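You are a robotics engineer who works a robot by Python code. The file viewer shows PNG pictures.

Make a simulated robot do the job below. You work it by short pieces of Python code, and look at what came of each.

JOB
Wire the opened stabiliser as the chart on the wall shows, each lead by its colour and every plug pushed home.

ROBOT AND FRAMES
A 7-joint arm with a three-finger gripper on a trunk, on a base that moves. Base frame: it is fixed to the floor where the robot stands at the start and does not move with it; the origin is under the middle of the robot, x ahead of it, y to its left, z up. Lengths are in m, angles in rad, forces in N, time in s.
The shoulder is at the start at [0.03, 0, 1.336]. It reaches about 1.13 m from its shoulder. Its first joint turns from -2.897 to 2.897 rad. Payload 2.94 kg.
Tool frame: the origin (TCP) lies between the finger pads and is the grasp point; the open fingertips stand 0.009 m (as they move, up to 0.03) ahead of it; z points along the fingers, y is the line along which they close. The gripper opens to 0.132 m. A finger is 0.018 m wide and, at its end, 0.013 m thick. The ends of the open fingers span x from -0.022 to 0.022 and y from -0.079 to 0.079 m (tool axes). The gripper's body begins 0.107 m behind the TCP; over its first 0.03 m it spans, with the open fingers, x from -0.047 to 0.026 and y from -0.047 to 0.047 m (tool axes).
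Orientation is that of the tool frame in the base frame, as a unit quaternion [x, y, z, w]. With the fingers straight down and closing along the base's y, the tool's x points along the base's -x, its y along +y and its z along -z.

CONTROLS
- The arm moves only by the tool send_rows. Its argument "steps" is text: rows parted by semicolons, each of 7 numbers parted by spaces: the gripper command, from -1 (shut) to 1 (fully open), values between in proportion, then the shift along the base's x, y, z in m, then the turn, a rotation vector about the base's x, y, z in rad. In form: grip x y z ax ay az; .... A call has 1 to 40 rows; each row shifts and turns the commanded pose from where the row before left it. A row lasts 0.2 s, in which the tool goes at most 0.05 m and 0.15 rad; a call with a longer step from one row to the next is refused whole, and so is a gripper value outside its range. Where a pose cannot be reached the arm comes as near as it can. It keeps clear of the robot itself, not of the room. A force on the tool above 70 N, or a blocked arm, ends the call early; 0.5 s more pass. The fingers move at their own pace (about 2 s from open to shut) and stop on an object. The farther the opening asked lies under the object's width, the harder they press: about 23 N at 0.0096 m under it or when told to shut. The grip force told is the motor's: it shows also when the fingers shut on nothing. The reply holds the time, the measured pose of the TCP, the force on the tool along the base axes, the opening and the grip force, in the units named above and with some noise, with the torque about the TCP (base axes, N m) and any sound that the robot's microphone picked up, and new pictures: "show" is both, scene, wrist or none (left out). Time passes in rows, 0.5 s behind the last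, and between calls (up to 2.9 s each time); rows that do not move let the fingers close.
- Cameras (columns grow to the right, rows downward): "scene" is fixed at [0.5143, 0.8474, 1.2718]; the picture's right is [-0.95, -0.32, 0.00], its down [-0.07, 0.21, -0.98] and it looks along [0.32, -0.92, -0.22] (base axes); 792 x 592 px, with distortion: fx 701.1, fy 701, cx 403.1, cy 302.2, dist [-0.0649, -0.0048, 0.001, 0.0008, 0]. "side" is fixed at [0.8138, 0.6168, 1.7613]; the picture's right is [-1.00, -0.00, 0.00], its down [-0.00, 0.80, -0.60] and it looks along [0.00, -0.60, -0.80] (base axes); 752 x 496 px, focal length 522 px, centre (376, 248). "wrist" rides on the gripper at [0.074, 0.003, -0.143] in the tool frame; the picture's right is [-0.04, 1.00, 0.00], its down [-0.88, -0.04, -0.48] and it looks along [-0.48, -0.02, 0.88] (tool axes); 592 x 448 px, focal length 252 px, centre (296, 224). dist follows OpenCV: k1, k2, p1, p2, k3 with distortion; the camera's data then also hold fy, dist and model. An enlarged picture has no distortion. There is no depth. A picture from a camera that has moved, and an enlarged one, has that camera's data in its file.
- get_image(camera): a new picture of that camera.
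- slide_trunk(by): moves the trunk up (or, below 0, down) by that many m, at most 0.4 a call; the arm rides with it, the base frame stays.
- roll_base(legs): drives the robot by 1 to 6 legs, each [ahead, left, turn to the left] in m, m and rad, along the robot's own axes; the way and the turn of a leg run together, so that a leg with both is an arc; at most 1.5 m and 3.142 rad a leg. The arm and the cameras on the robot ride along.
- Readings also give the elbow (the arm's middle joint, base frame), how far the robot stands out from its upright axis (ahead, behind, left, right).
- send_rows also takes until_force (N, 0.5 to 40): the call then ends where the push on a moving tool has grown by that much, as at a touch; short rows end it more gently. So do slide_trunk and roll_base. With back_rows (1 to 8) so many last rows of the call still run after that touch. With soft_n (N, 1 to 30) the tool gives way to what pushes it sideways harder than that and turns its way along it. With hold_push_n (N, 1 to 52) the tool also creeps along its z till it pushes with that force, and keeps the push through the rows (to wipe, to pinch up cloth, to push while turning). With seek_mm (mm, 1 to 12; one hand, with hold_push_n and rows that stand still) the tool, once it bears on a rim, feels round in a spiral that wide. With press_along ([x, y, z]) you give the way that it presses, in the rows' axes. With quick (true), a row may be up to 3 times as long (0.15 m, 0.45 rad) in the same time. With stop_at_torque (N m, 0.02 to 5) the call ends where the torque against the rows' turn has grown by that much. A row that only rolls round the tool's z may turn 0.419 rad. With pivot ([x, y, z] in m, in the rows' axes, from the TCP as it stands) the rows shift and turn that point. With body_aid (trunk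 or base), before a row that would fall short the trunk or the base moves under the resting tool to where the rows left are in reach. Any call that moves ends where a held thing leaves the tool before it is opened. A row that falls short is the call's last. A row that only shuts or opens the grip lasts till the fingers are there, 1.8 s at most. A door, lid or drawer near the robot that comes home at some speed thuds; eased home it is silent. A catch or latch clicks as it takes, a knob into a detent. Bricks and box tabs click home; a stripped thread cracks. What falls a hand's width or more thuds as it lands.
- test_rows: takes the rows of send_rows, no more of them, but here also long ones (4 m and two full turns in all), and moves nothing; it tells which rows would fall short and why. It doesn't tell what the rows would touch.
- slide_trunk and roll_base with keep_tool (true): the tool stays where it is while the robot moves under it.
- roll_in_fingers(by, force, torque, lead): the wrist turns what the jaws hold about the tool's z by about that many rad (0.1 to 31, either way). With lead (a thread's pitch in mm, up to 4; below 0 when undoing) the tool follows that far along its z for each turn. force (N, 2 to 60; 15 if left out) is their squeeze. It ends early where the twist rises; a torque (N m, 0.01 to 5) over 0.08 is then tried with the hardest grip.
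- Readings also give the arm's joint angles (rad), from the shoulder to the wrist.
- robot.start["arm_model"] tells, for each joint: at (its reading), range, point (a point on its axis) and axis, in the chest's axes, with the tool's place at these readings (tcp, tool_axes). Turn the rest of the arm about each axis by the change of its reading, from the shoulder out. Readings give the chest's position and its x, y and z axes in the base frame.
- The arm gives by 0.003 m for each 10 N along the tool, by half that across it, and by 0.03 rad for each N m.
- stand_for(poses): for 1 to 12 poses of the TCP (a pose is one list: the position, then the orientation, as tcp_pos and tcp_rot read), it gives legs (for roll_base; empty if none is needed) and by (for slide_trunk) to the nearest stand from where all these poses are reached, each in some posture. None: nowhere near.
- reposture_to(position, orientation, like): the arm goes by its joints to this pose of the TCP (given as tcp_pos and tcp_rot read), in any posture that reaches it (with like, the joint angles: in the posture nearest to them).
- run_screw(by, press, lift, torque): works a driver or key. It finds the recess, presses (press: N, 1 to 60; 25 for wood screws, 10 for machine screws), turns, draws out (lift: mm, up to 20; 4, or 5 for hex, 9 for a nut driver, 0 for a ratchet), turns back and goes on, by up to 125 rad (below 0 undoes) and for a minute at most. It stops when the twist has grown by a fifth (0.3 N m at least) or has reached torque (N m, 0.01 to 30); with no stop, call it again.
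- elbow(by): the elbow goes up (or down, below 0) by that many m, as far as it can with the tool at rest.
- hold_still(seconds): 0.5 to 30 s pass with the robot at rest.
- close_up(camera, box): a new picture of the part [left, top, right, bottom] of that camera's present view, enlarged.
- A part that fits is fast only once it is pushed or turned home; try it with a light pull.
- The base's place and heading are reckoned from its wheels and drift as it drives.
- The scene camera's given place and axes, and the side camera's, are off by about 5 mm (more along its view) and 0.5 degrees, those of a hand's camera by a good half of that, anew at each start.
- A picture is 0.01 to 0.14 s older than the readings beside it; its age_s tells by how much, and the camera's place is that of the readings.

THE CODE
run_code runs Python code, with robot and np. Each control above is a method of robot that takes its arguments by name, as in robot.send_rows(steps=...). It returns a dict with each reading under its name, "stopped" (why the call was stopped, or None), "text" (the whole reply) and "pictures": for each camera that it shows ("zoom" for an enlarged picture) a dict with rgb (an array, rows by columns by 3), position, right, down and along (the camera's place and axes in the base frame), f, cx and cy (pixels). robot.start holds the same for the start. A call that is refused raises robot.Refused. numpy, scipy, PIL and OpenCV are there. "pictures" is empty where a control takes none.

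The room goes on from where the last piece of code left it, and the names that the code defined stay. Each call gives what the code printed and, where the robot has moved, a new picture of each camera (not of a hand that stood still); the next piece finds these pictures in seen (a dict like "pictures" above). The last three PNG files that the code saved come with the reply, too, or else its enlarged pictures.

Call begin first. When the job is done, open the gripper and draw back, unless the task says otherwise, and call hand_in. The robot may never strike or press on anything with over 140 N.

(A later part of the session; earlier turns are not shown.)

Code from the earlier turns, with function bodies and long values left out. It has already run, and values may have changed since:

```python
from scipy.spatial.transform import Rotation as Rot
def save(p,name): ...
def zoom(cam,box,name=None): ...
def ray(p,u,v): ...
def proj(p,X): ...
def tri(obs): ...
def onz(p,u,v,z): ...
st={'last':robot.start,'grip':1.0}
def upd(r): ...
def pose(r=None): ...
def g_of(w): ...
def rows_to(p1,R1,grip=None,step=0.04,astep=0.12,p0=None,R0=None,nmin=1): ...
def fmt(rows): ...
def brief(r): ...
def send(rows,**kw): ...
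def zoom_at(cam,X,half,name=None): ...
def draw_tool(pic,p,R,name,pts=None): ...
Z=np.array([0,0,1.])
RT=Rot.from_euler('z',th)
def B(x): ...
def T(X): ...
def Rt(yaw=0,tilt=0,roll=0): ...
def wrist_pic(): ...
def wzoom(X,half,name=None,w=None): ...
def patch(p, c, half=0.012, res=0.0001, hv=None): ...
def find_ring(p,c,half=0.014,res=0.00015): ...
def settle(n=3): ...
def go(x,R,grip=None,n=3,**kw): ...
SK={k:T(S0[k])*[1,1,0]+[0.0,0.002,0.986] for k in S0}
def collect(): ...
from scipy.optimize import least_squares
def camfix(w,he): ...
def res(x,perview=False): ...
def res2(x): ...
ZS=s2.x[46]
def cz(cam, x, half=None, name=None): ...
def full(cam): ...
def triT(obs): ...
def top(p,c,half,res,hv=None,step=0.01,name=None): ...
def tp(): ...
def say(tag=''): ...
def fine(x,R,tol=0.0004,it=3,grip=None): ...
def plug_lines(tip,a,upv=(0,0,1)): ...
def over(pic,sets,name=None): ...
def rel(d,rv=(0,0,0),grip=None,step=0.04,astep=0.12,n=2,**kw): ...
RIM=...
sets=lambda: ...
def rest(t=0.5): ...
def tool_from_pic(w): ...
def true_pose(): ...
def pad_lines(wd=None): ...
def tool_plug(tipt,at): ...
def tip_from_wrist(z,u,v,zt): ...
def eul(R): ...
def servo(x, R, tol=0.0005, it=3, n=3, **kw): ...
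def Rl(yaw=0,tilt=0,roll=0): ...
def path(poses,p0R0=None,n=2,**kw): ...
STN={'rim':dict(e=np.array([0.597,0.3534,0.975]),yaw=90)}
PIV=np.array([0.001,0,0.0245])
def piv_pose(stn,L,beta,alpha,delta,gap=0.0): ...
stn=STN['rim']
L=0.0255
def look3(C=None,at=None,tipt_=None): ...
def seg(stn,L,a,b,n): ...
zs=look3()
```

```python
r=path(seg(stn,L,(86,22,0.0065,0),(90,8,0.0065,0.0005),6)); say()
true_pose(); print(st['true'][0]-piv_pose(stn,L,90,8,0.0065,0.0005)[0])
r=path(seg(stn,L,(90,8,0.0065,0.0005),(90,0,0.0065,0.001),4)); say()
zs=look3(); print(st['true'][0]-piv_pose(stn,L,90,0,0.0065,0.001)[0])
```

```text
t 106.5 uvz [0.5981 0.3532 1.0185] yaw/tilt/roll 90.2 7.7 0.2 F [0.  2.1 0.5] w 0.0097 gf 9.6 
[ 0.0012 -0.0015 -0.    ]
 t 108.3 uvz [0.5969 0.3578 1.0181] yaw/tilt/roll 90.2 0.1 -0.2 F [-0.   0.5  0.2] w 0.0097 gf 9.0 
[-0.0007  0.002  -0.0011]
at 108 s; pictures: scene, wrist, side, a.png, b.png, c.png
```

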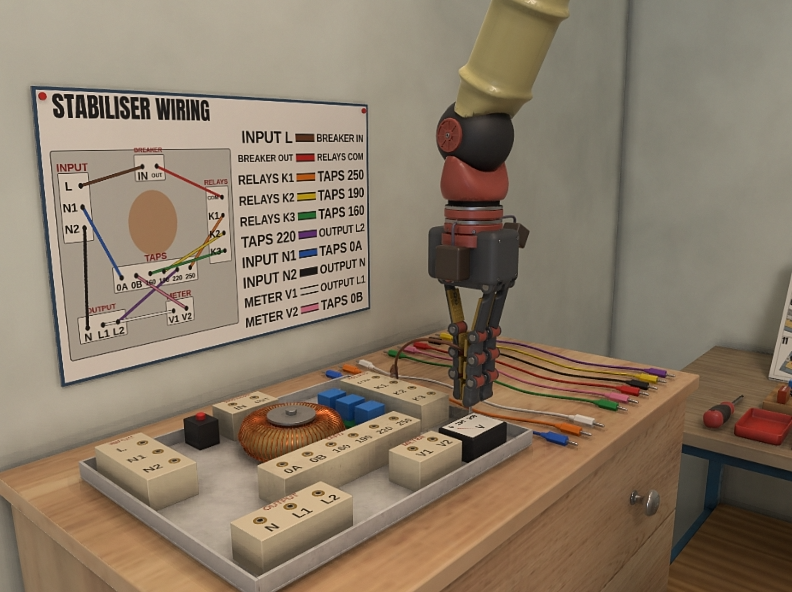

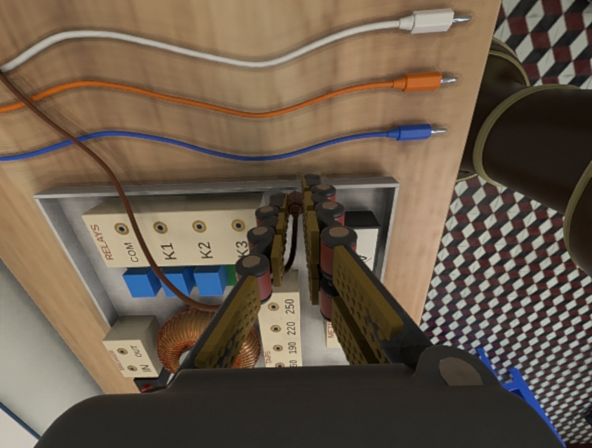

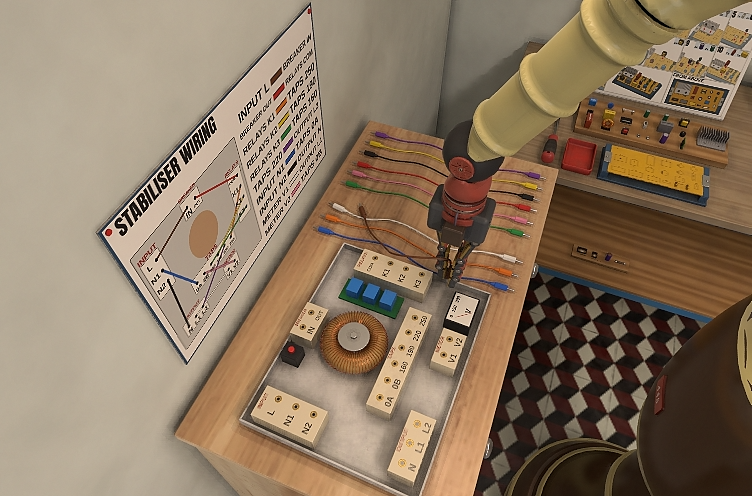

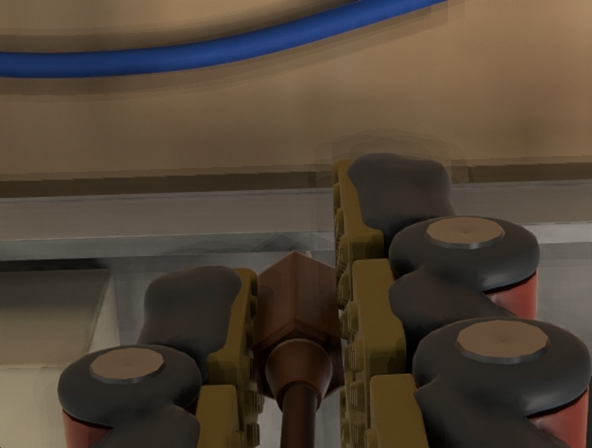

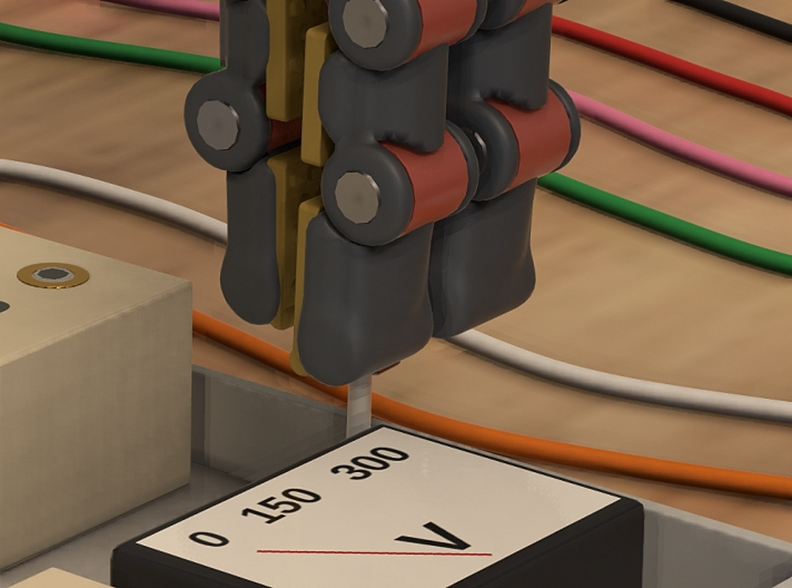

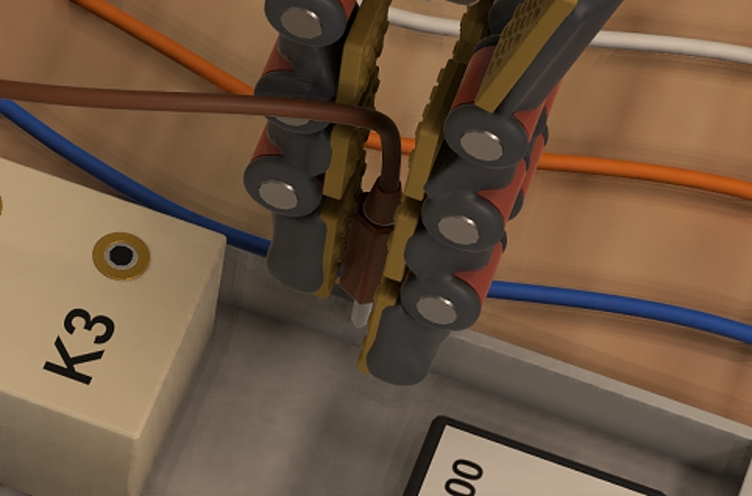

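```python
send([[-1,0,0,0,0,0,0]]*3); say()
rel([0,0.003,0.06],step=0.015,n=0)
go([0.68,0.42,1.09],Rt(30),step=0.015,astep=0.1,n=0); say()
k='IN'
go(SK[k]+[0,0,0.05+0.02],Rt(0),step=0.015,astep=0.1); say()
zs=look3(st['true'][0]*0+tp()[0]+[0,0,-0.04])
p,R=st['true']; print(p,eul(R))
tipt=np.array([0,0,0.05]); at=np.array([0,0,1.])
for z,n in zip(zs,'abc'): over(z,[(tool_plug(tipt,at),(0,255,0))],n+'.png')
```

```text
t 110.0 uvz [0.5975 0.3574 1.0177] yaw/tilt/roll 90.2 -0.0 0.2 F [ 0.6  2.4 -0.1] w 0.0097 gf 22.5 
 t 114.6 uvz [0.6803 0.4218 1.0898] yaw/tilt/roll 29.9 0.1 -0.2 F [ 0.3 -0.1 -0.2] w 0.0097 gf 23.0 
 t 117.8 uvz [0.7856 0.5496 1.0637] yaw/tilt/roll -0.1 -0.1 -0.1 F [0.1 0.3 0. ] w 0.0097 gf 22.5 
[0.7863 0.5486 1.0645] [-0.0835 -0.1182 -0.0228]
at 118 s; pictures: scene, wrist, side, a.png, b.png, c.png
```

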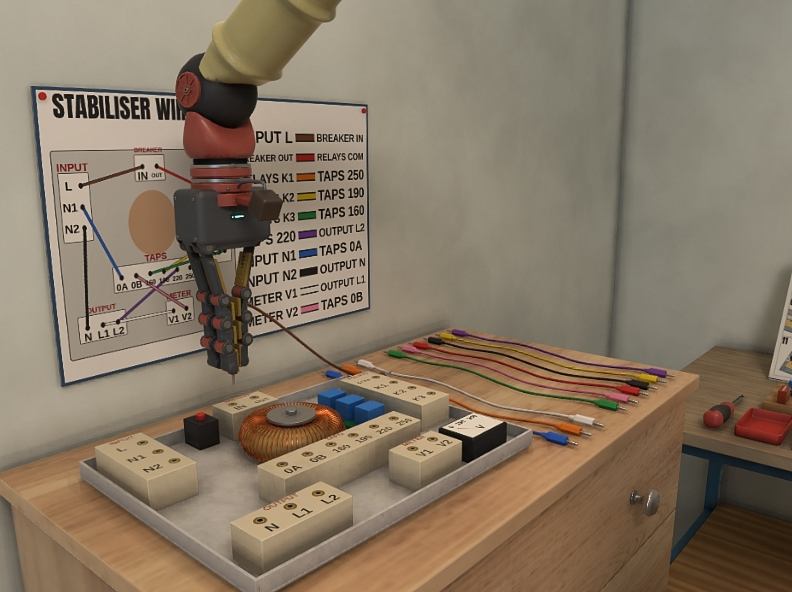

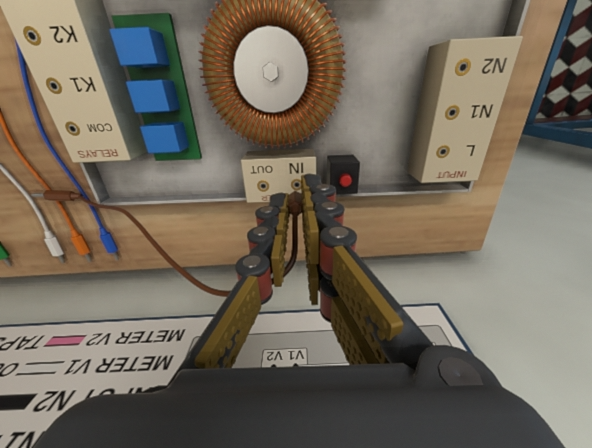

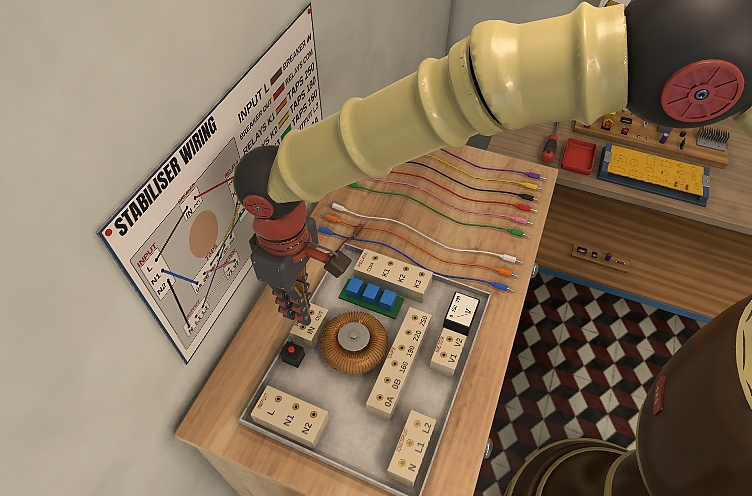

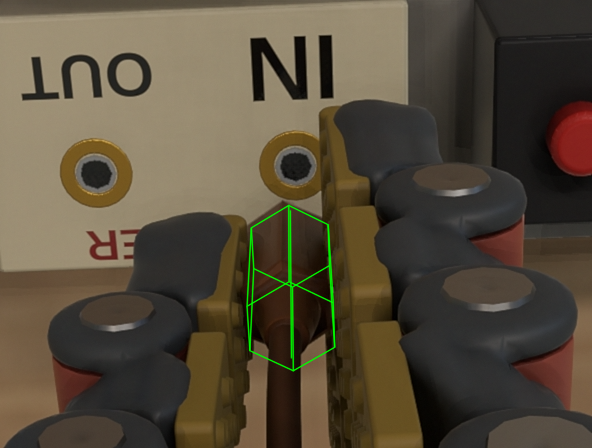

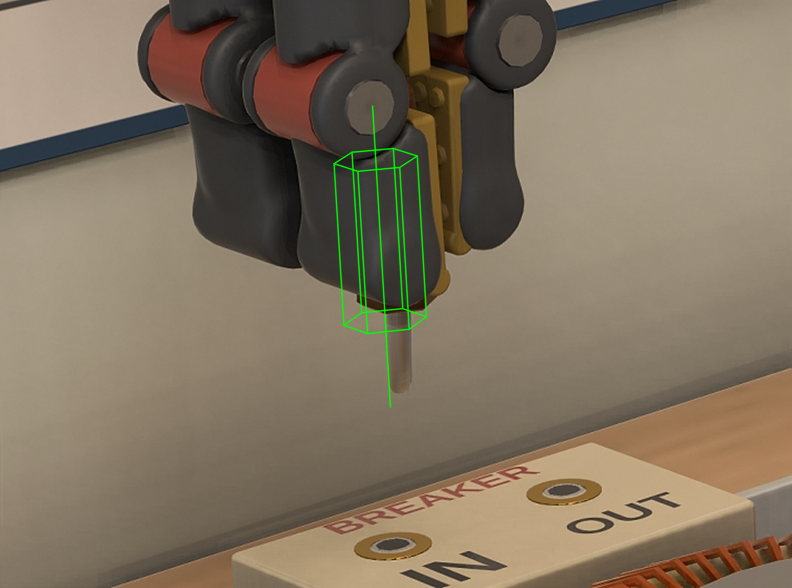

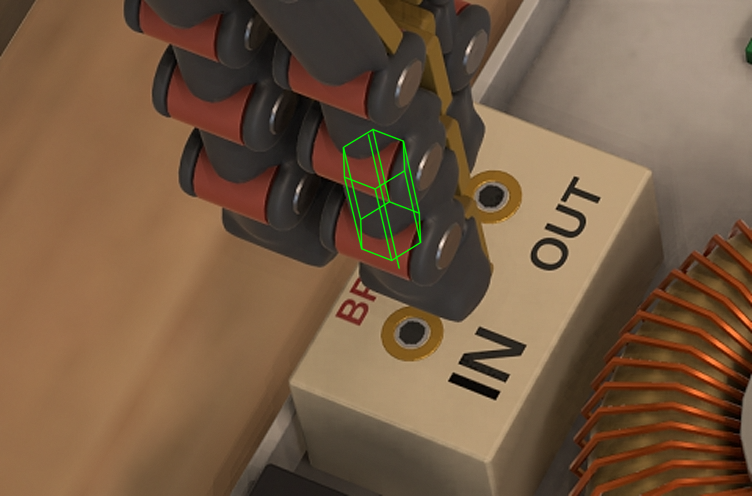

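```python
def plug_axes(th_,ph):
    R=Rot.from_euler('yx',[th_,ph]); return R.apply([0,0,1.]),R.apply([1.,0,0])
def fit_inhand(zw,front,rear,zsc=None,tip_px=None,prior=(0.001,-0.0007,0.048),pr=None):
    p,R=pr or st['true']
    def f(x):
        a,ex=plug_axes(x[3],x[4]); W=lambda v:B(p+R.apply(v)); out=[]
        if front is not None: out.append((proj(zw,W(x[:3]-a*0.013+ex*0.0056))-front)/2)
        if rear is not None: out.append((proj(zw,W(x[:3]-a*0.0366+ex*0.0056))-rear)/2)
        if zsc is not None: out.append((proj(zsc,W(x[:3]))-tip_px)/4)
        out.append((x[:3]-prior)/[0.005,0.002,0.0025]); out.append(x[3:]/[0.3,0.04])
        return np.concatenate(out)
    s=least_squares(f,np.r_[prior,0,0],x_scale=[.001,.001,.001,.02,.02])
    print('tip',s.x[:3],'angles',np.degrees(s.x[3:]),'res',np.round(s.fun[:-5],1))
    return s.x[:3],plug_axes(*s.x[3:])[0]
print('ring IN',find_ring(zs[0],SK['IN']),'OUT',find_ring(zs[0],SK['OUT'])-SK['OUT'], T(onz(zs[0],294,165,ZS))-SK['IN'])
tipt,at=fit_inhand(zs[0],(284,201),(284,262),zs[1],(402,393))
def align(R,at):
    # smallest turn of the tool that makes the plug point straight down
    a=R.apply(at); c=np.cross(a,-Z); n=np.linalg.norm(c)
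    return R if n<1e-6 else Rot.from_rotvec(c/n*np.arctan2(n,-a[2]))*R
Ri=align(Rl(0),at); print(eul(Ri))
servo(SK['IN']+[0,0,0.004]-Ri.apply(tipt),Ri,step=0.005); say()
p,R=st['true']; print(p+R.apply(tipt)-SK['IN'])
zs=look3(SK['IN']+[0,0,0.008])
for z,n in zip(zs,'abc'): over(z,[(tool_plug(tipt,at),(0,255,0)),([[SK['IN'],SK['IN']+[0,0,0.01]]],(255,0,255))],n+'.png')
```

```text
ring IN None OUT [ 0.0016 -0.0007  0.    ] [ 0.0015 -0.0007  0.    ]
tip [ 0.0008 -0.0008  0.0478] angles [-3.717   0.6988] res [-0.6 -0.6  0.2  0.2 -1.3 -0.2]
[ 0.0227 -3.717   0.6988]
 t 121.8 uvz [0.7899 0.5499 1.0446] yaw/tilt/roll -0.1 -3.8 0.6 F [ 0.2  0.  -0.2] w 0.0097 gf 23.2 
[-0.0002 -0.0005  0.0029]
at 122 s; pictures: scene, wrist, side, a.png, b.png, c.png
```

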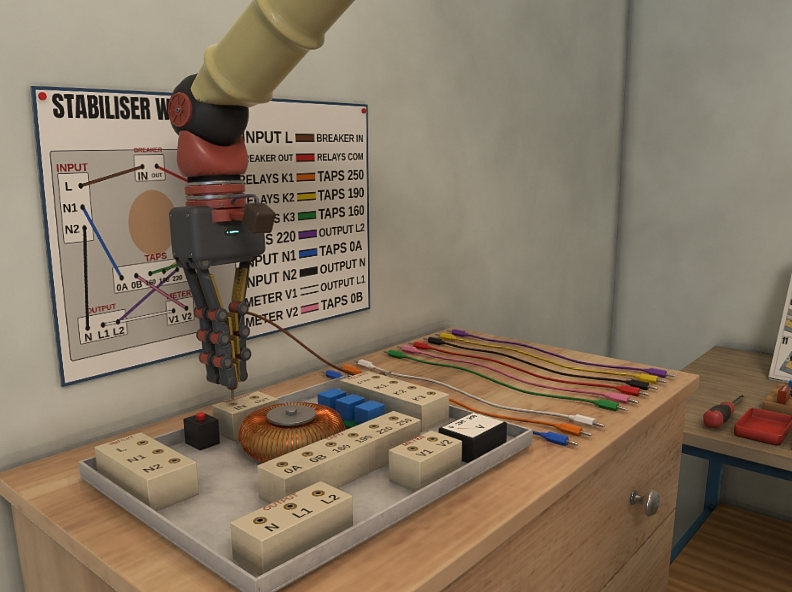

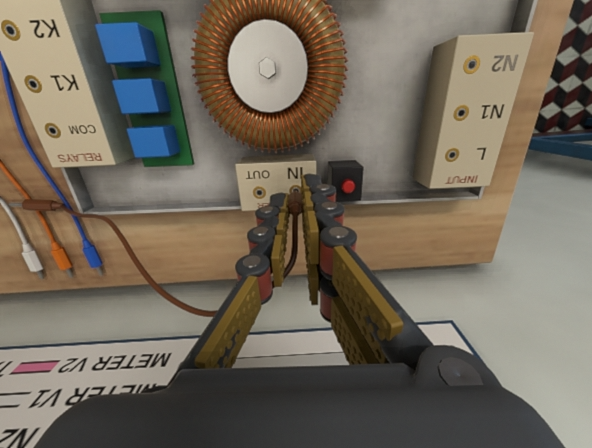

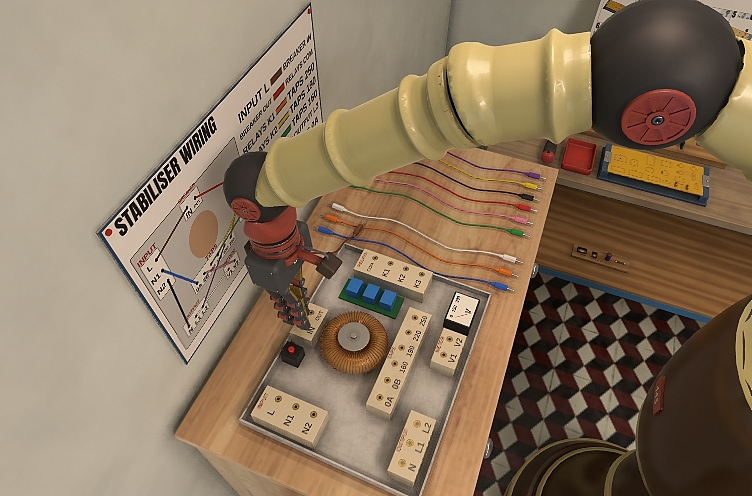

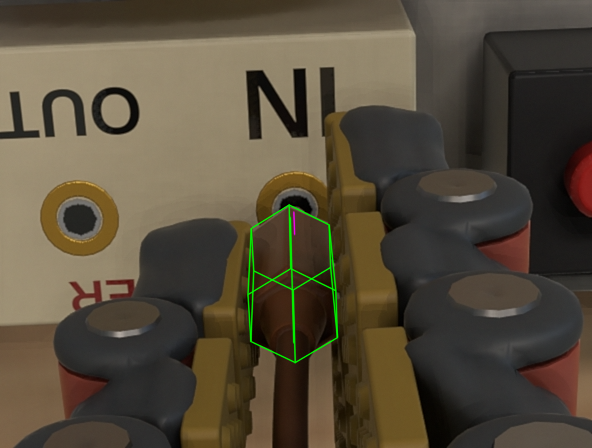

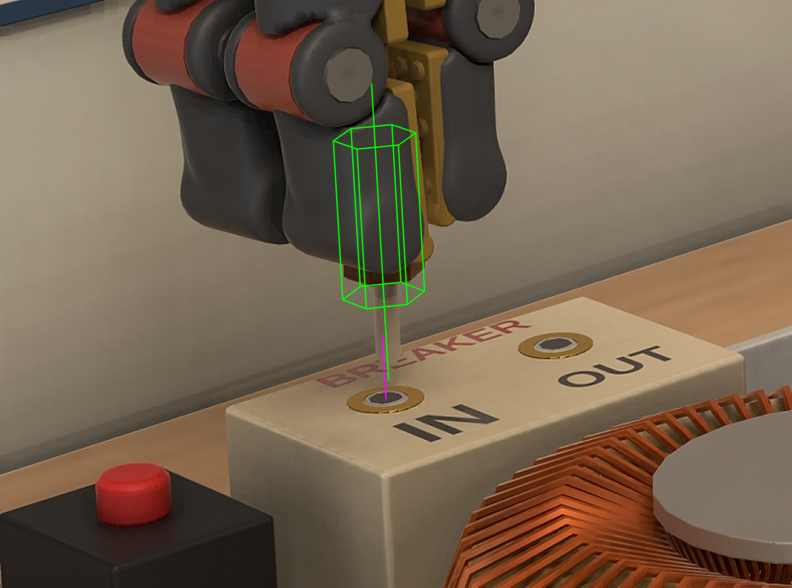

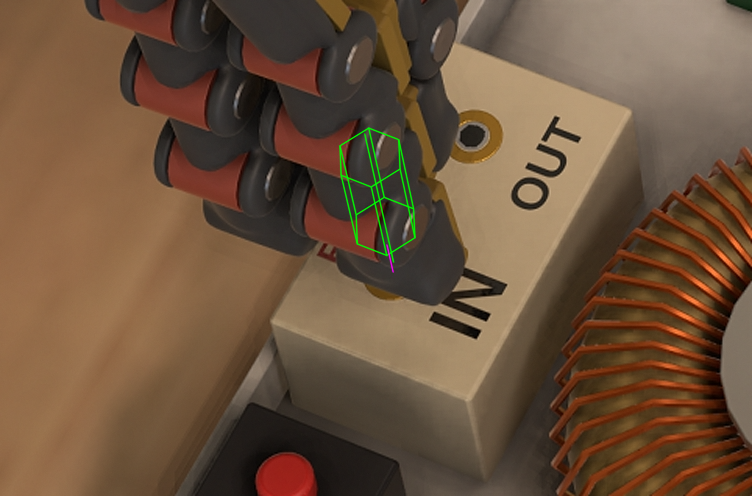

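```python
def sound(r): return [l for l in r['text'].split('\n') if 'sound' in l.lower() or 'click' in l.lower() or 'heard' in l.lower()]
z0=tp()[0][2]
for i in range(12):
    r=rel([0,0,-0.002],step=0.001,n=2); F=T(r.get('mean force',r['ft_force']))
    print(i,round((z0-tp()[0][2])*1000,1),np.round(F,1),r['stopped'],sound(r))
    if F[2]>14 or np.hypot(F[0],F[1])>10: break
zs=look3(SK['IN']+[0,0,0.008]); p,R=st['true']; print(p+R.apply(tipt)-SK['IN'])
```

```text
0 1.2 [-0.1  0.3  0. ] None []
1 4.2 [ 0.   0.5 -0.1] None []
2 5.3 [0.4 0.3 0.4] None []
3 7.4 [ 1.5 -0.8  1. ] None []
4 7.8 [ 2.7 -1.4  2.3] None []
5 12.3 [ 1.6 -1.7  2.5] None []
6 13.7 [ 2.  -1.   3.4] None []
7 13.7 [ 0.6 -1.4  5.8] None []
8 13.5 [-0.9 -0.3  7.3] None []
9 14.5 [-1.4 -1.6 10.4] None []
10 17.4 [-1.2 -0.7  8. ] None ['heard: snap']
11 19.2 [-0.5 -0.7 10.2] None []
[ 0.0011  0.0007 -0.0166]
at 135 s; pictures: scene, wrist, side, a.png, b.png, c.png
```

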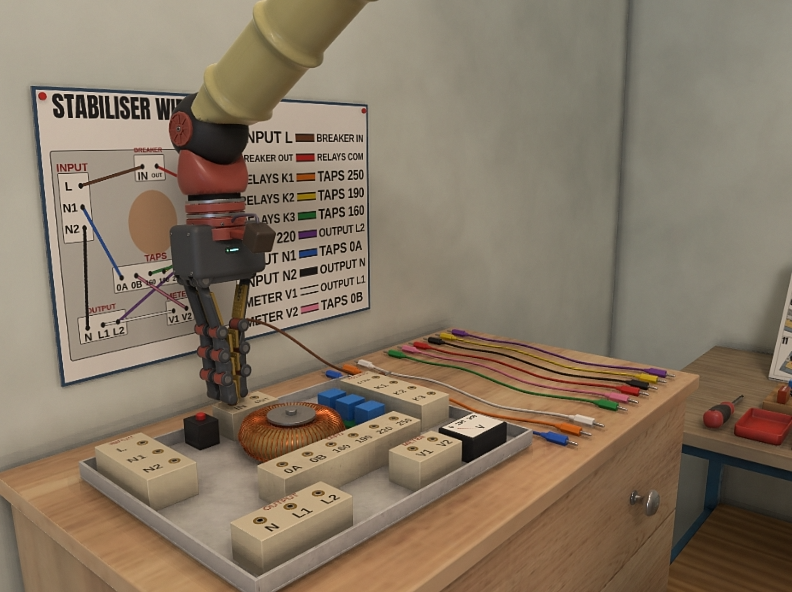

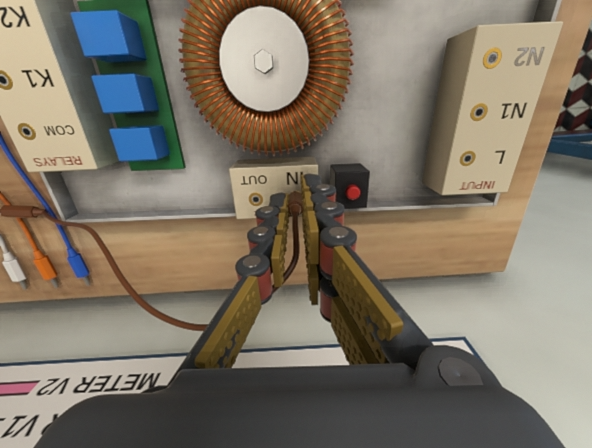

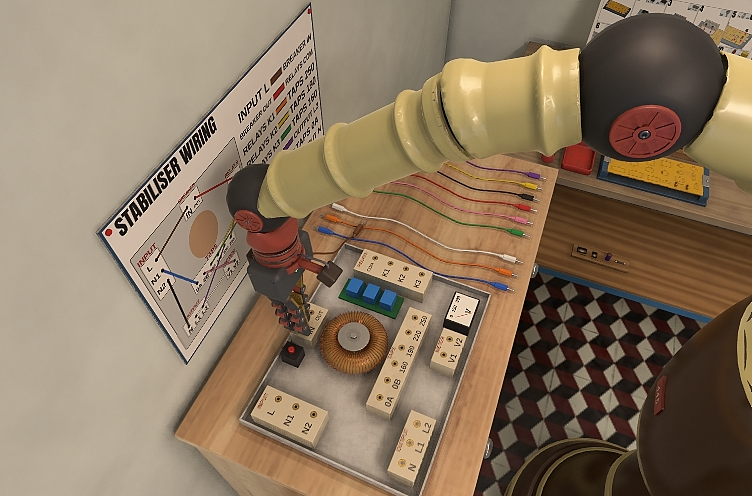

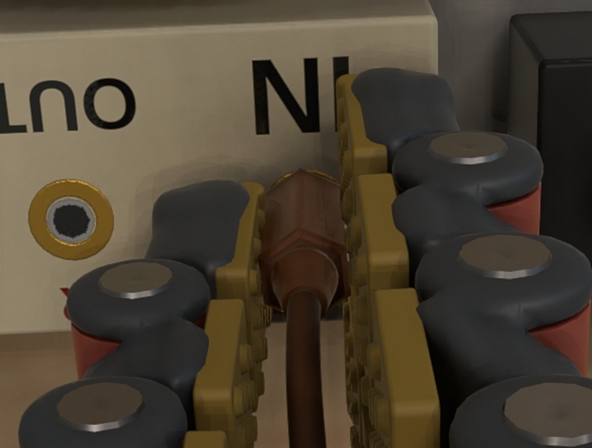

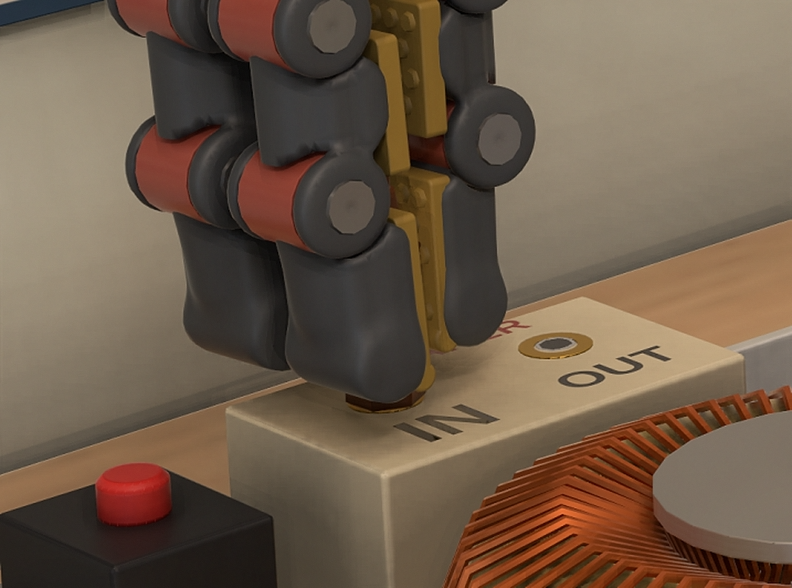

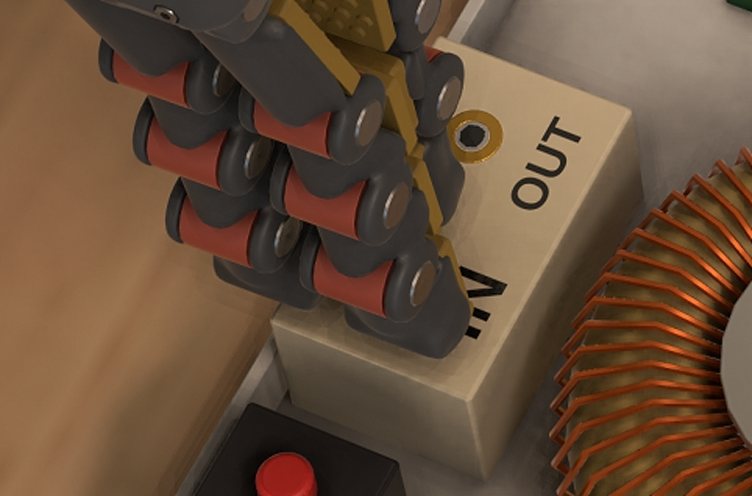

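```python
z0=tp()[0][2]
r=rel([0,0,-0.002],step=0.001,n=3); say(); print(sound(r),(z0-tp()[0][2])*1000)
r=rel([0,0,0.0045],step=0.0015,n=3); say()
send([[g_of(0.018),0,0,0,0,0,0]]*3); say()
rel([0,0,0.04],step=0.008,n=1); say()
rel([-0.02,0,0.10],step=0.015,n=2); say()
go([0.62,0.45,1.22],Rt(0),grip=g_of(0.09)); rest(1.5)
z2=cz('scene',SK['IN']+[0,0,0.015],40,'a.png')
z2=cz('scene',[0.78,0.42,1.03],150,'b.png')
```

```text
t 136.4 uvz [0.791  0.5495 1.0254] yaw/tilt/roll -0.0 -3.8 0.8 F [-2.8  0.8 14.7] w 0.0097 gf 23.1 
[] 0.0
 t 137.9 uvz [0.7909 0.5496 1.0254] yaw/tilt/roll -0.0 -3.5 0.7 F [1.3 0.  5.7] w 0.0097 gf 23.1 
 t 139.5 uvz [0.7909 0.5492 1.0254] yaw/tilt/roll -0.0 -3.9 0.7 F [0.  0.2 0.3] w 0.018 gf 0.0 
 t 141.6 uvz [0.7898 0.5499 1.0618] yaw/tilt/roll -0.0 -3.8 0.8 F [ 0.6 -0.1  0. ] w 0.018 gf 0.2 
 t 143.7 uvz [0.7709 0.5495 1.1609] yaw/tilt/roll -0.0 -3.9 0.7 F [-0.2 -0.3  0.1] w 0.018 gf 0.1
at 149 s; pictures: scene, wrist, side, a.png, b.png
```

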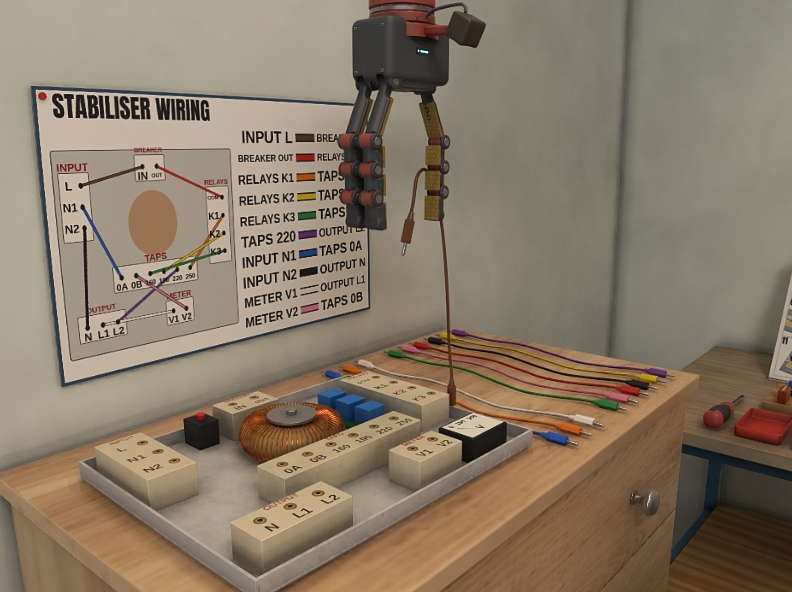

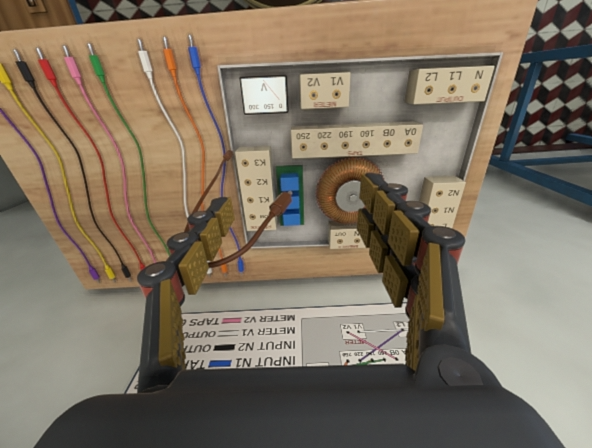

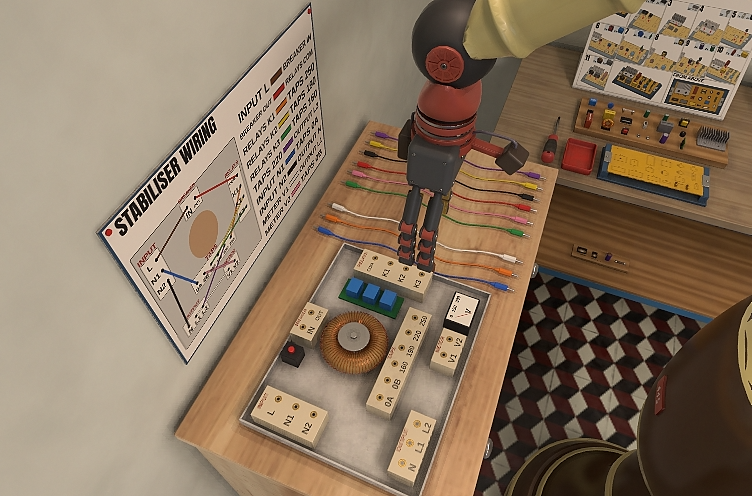

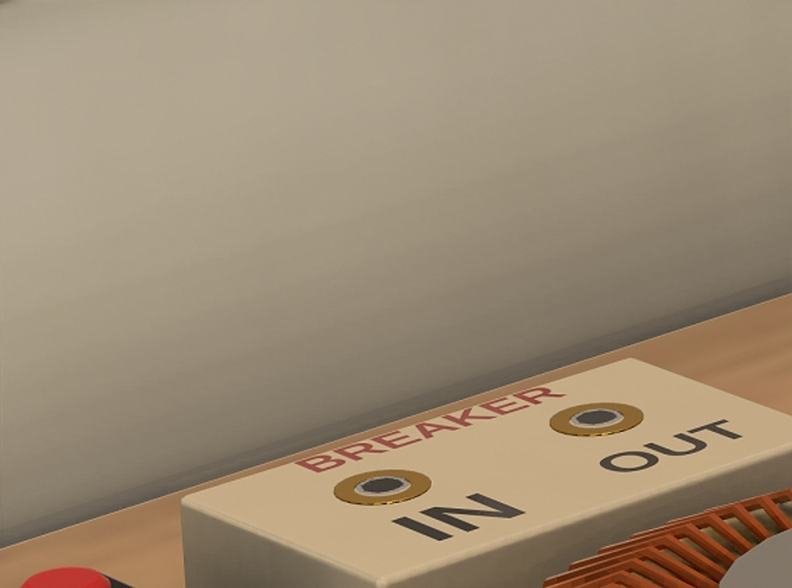

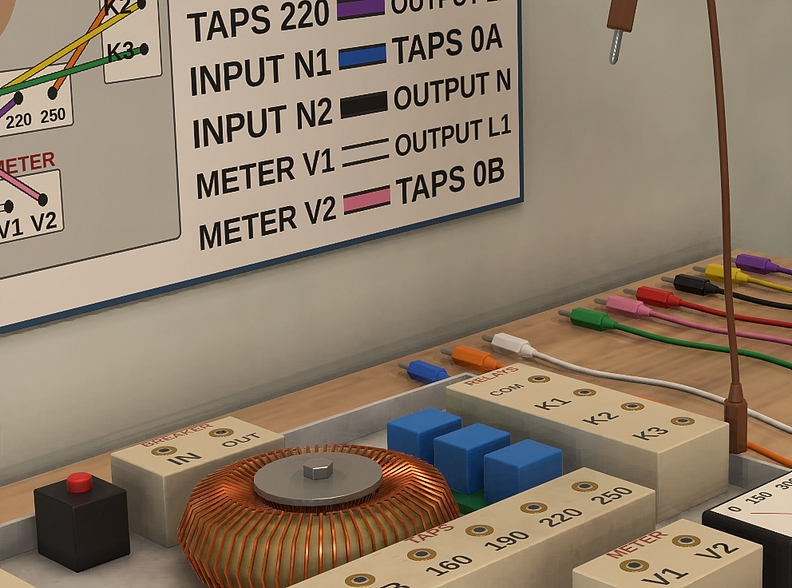

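```python
p,R=true_pose(); C=p+R.apply([0,-0.045,-0.02])
z1=cz('wrist',C,75,'a.png'); z2=cz('scene',C,66,'b.png'); z3=cz('side',C,62,'c.png'); say()
```

```text
t 147.7 uvz [0.6195 0.4506 1.2214] yaw/tilt/roll -0.0 0.3 -0.2 F [ 0.1 -0.3 -0.1] w 0.0899 gf 0.1
at 149 s; pictures: a.png, b.png, c.png
```

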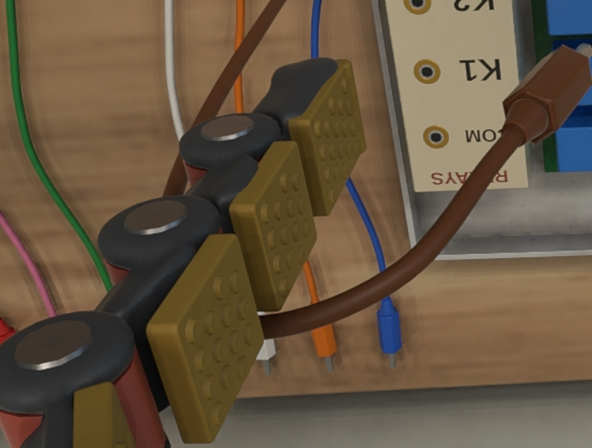

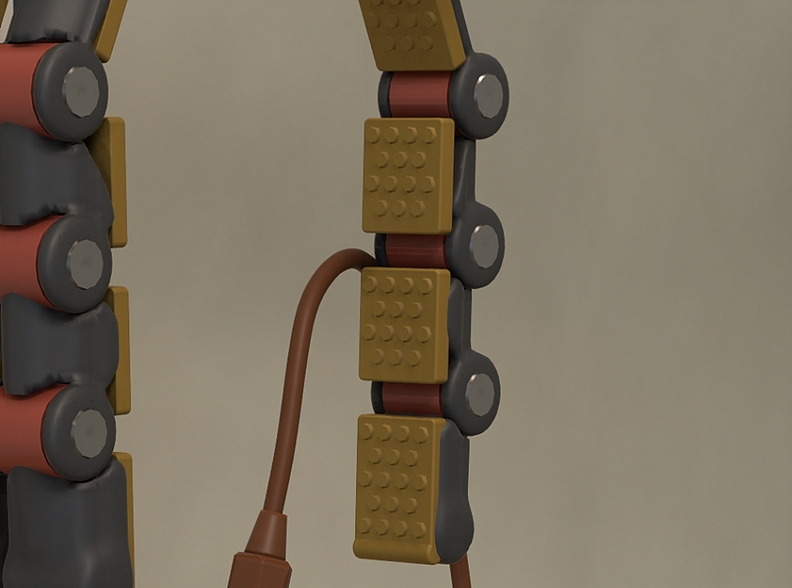

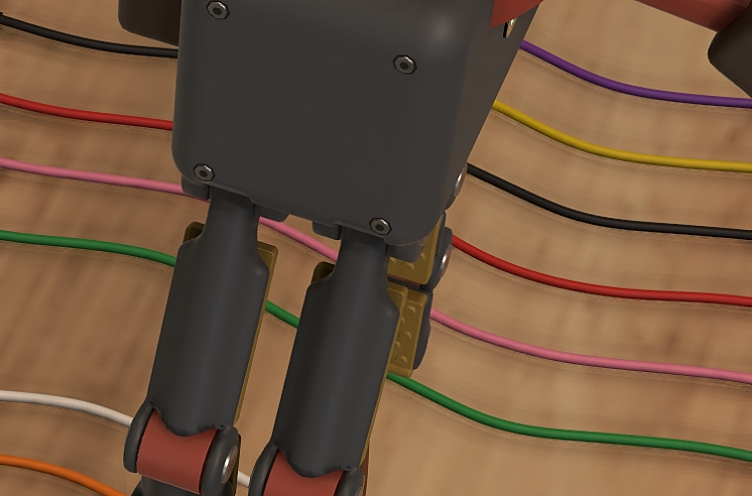

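```python
rel([0,0,0.04],step=0.008,n=1)
go([0.80,0.285,1.26],Rt(0),step=0.012,n=6); say()
sv=[full('scene')['rgb']]
go([0.79,0.285,1.20],Rt(0),step=0.008,n=2); say()
sv.append(full('scene')['rgb'])
go([0.70,0.28,1.12],Rt(0),step=0.008,n=2); say()
sv.append(full('scene')['rgb'])
save(np.hstack([s_[100:480,300:640] for s_ in sv]),'a.png')
```

```text
t 157.1 uvz [0.7996 0.284  1.2599] yaw/tilt/roll -0.1 -0.1 0.1 F [-0.  -0.1  0.1] w 0.0899 gf 0.2 
 t 159.2 uvz [0.79   0.2865 1.2001] yaw/tilt/roll -0.1 -0.1 0.1 F [-0.5  0.5  0.2] w 0.0899 gf 0.1 
 t 163.0 uvz [0.7004 0.2793 1.1195] yaw/tilt/roll 0.3 0.2 -0.2 F [-0.2  0.1 -0.1] w 0.0899 gf 0.1
at 163 s; pictures: scene, wrist, side, a.png
```

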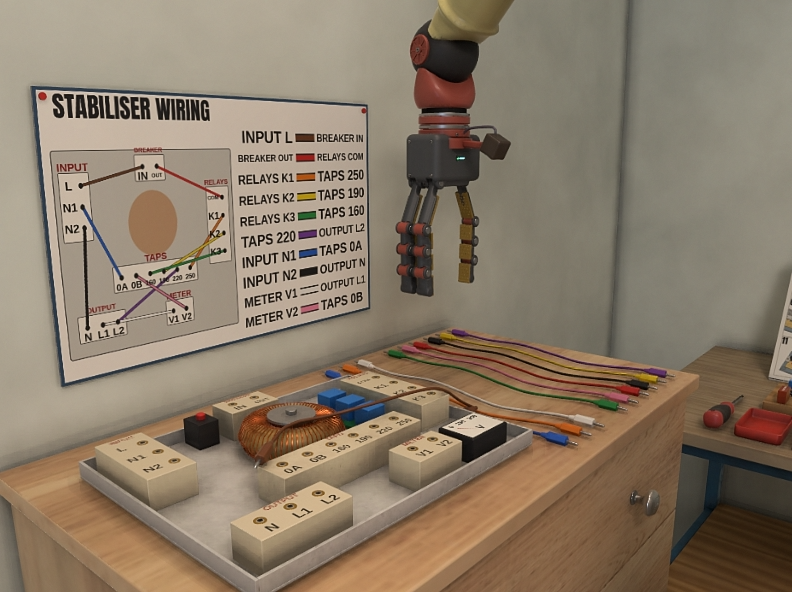

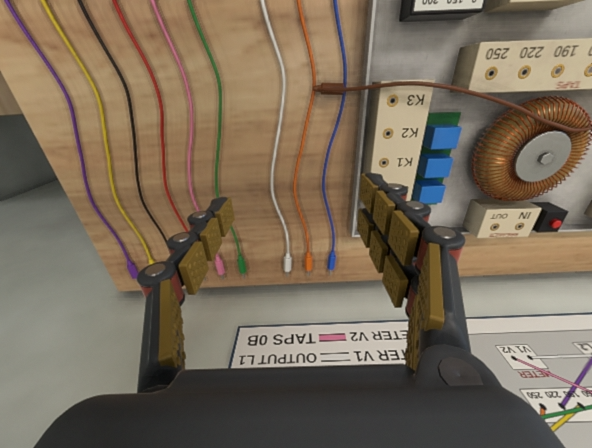

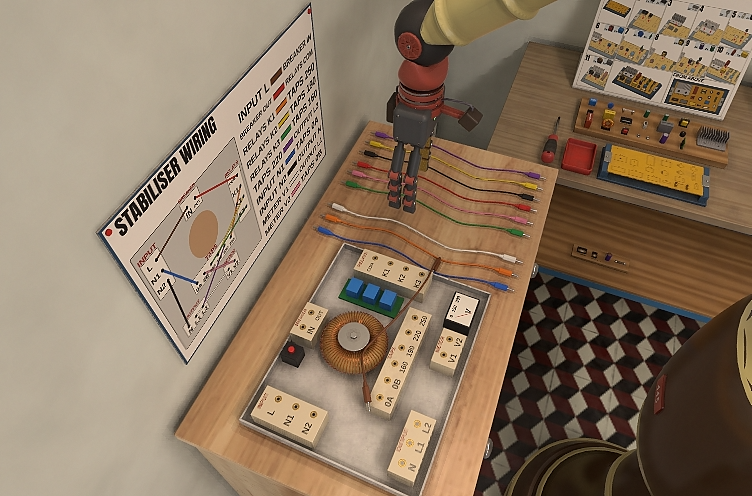

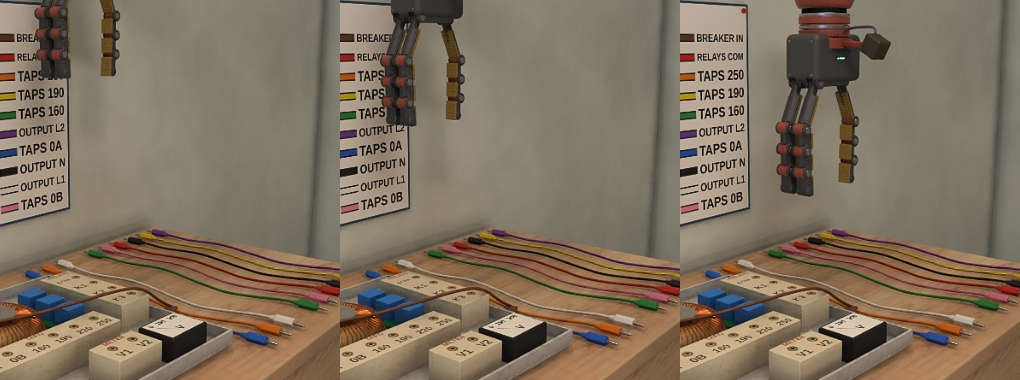

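```python
def pair(x,hs=50,hd=40,names='ab'):
    a_=cz('scene',x,hs,names[0]+'.png'); b_=cz('side',x,hd,names[1]+'.png'); return a_,b_
za,zb=pair([0.665,0.605,0.975],45,36)
true_pose(); zc=cz('wrist',[0.645,0.315,0.965],50,'c.png')
```

```text
at 163 s; pictures: a.png, b.png, c.png
```

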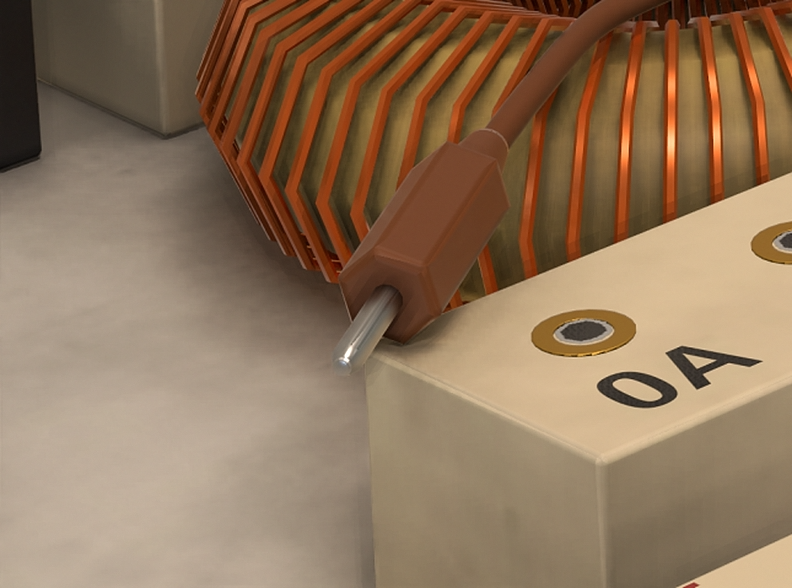

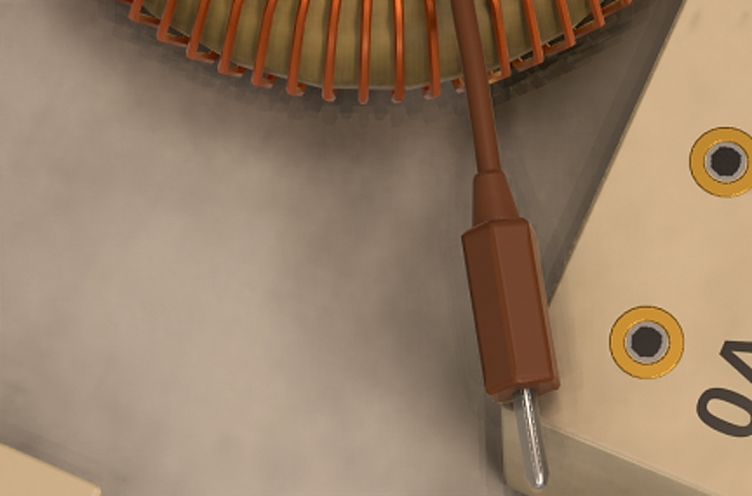

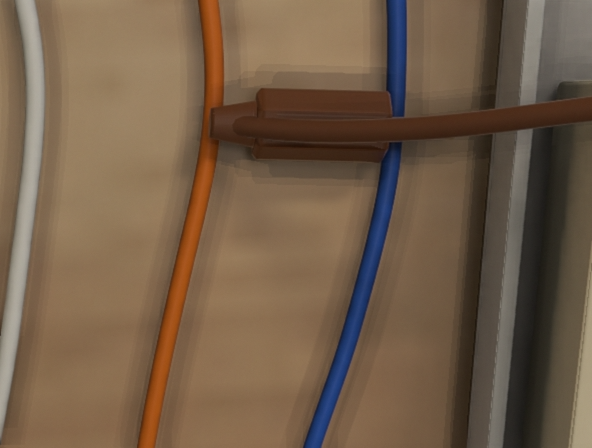

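```python
def plug3d(za,ta,ba,zb,tb,bb):
    t,e1=triT([(za,*ta),(zb,*tb)]); b,e2=triT([(za,*ba),(zb,*bb)]); a=t-b; n=np.linalg.norm(a); a/=n
    print('tip',t,'boot',b,'len %.4f'%n,'err',e1,e2,'yaw for tool %.1f'%np.degrees(np.arctan2(-a[1],-a[0])),'dip %.1f'%np.degrees(np.arcsin(-a[2])))
    return t,a
tip,a=plug3d(za,(344,370),(490,137),zb,(538,489),(488,173))
yaw=np.degrees(np.arctan2(-a[1],-a[0]))
c=tip-a*0.0285
print(c)
go([0.66,0.50,1.15],Rt(-40),grip=g_of(0.022),step=0.03,n=0)
go([c[0],c[1],1.07],Rt(yaw),step=0.02)
servo([c[0],c[1],c[2]+0.0245+0.018],Rl(yaw)); say()
z1=cz('wrist',c+[0,0,0.008],50); over(z1,[(plug_lines(tip,a),(0,255,0)),(pad_lines(),(0,255,255))],'a.png')
z2=cz('scene',c+[0,0,0.012],50); over(z2,[(plug_lines(tip,a),(0,255,0)),(pad_lines(),(0,255,255))],'b.png')
```

```text
tip [0.6269 0.6381 0.9977] boot [0.6513 0.5999 1.0038] len 0.0457 err [0.0002, 0.0002] [0.0003, 0.0003] yaw for tool -57.4 dip 7.6
[0.6421 0.6143 1.0015]
 t 170.7 uvz [0.6434 0.6152 1.0438] yaw/tilt/roll -57.2 0.1 0.2 F [-0.1  0.3  0.3] w 0.0215 gf 0.0
at 171 s; pictures: scene, wrist, side, a.png, b.png
```

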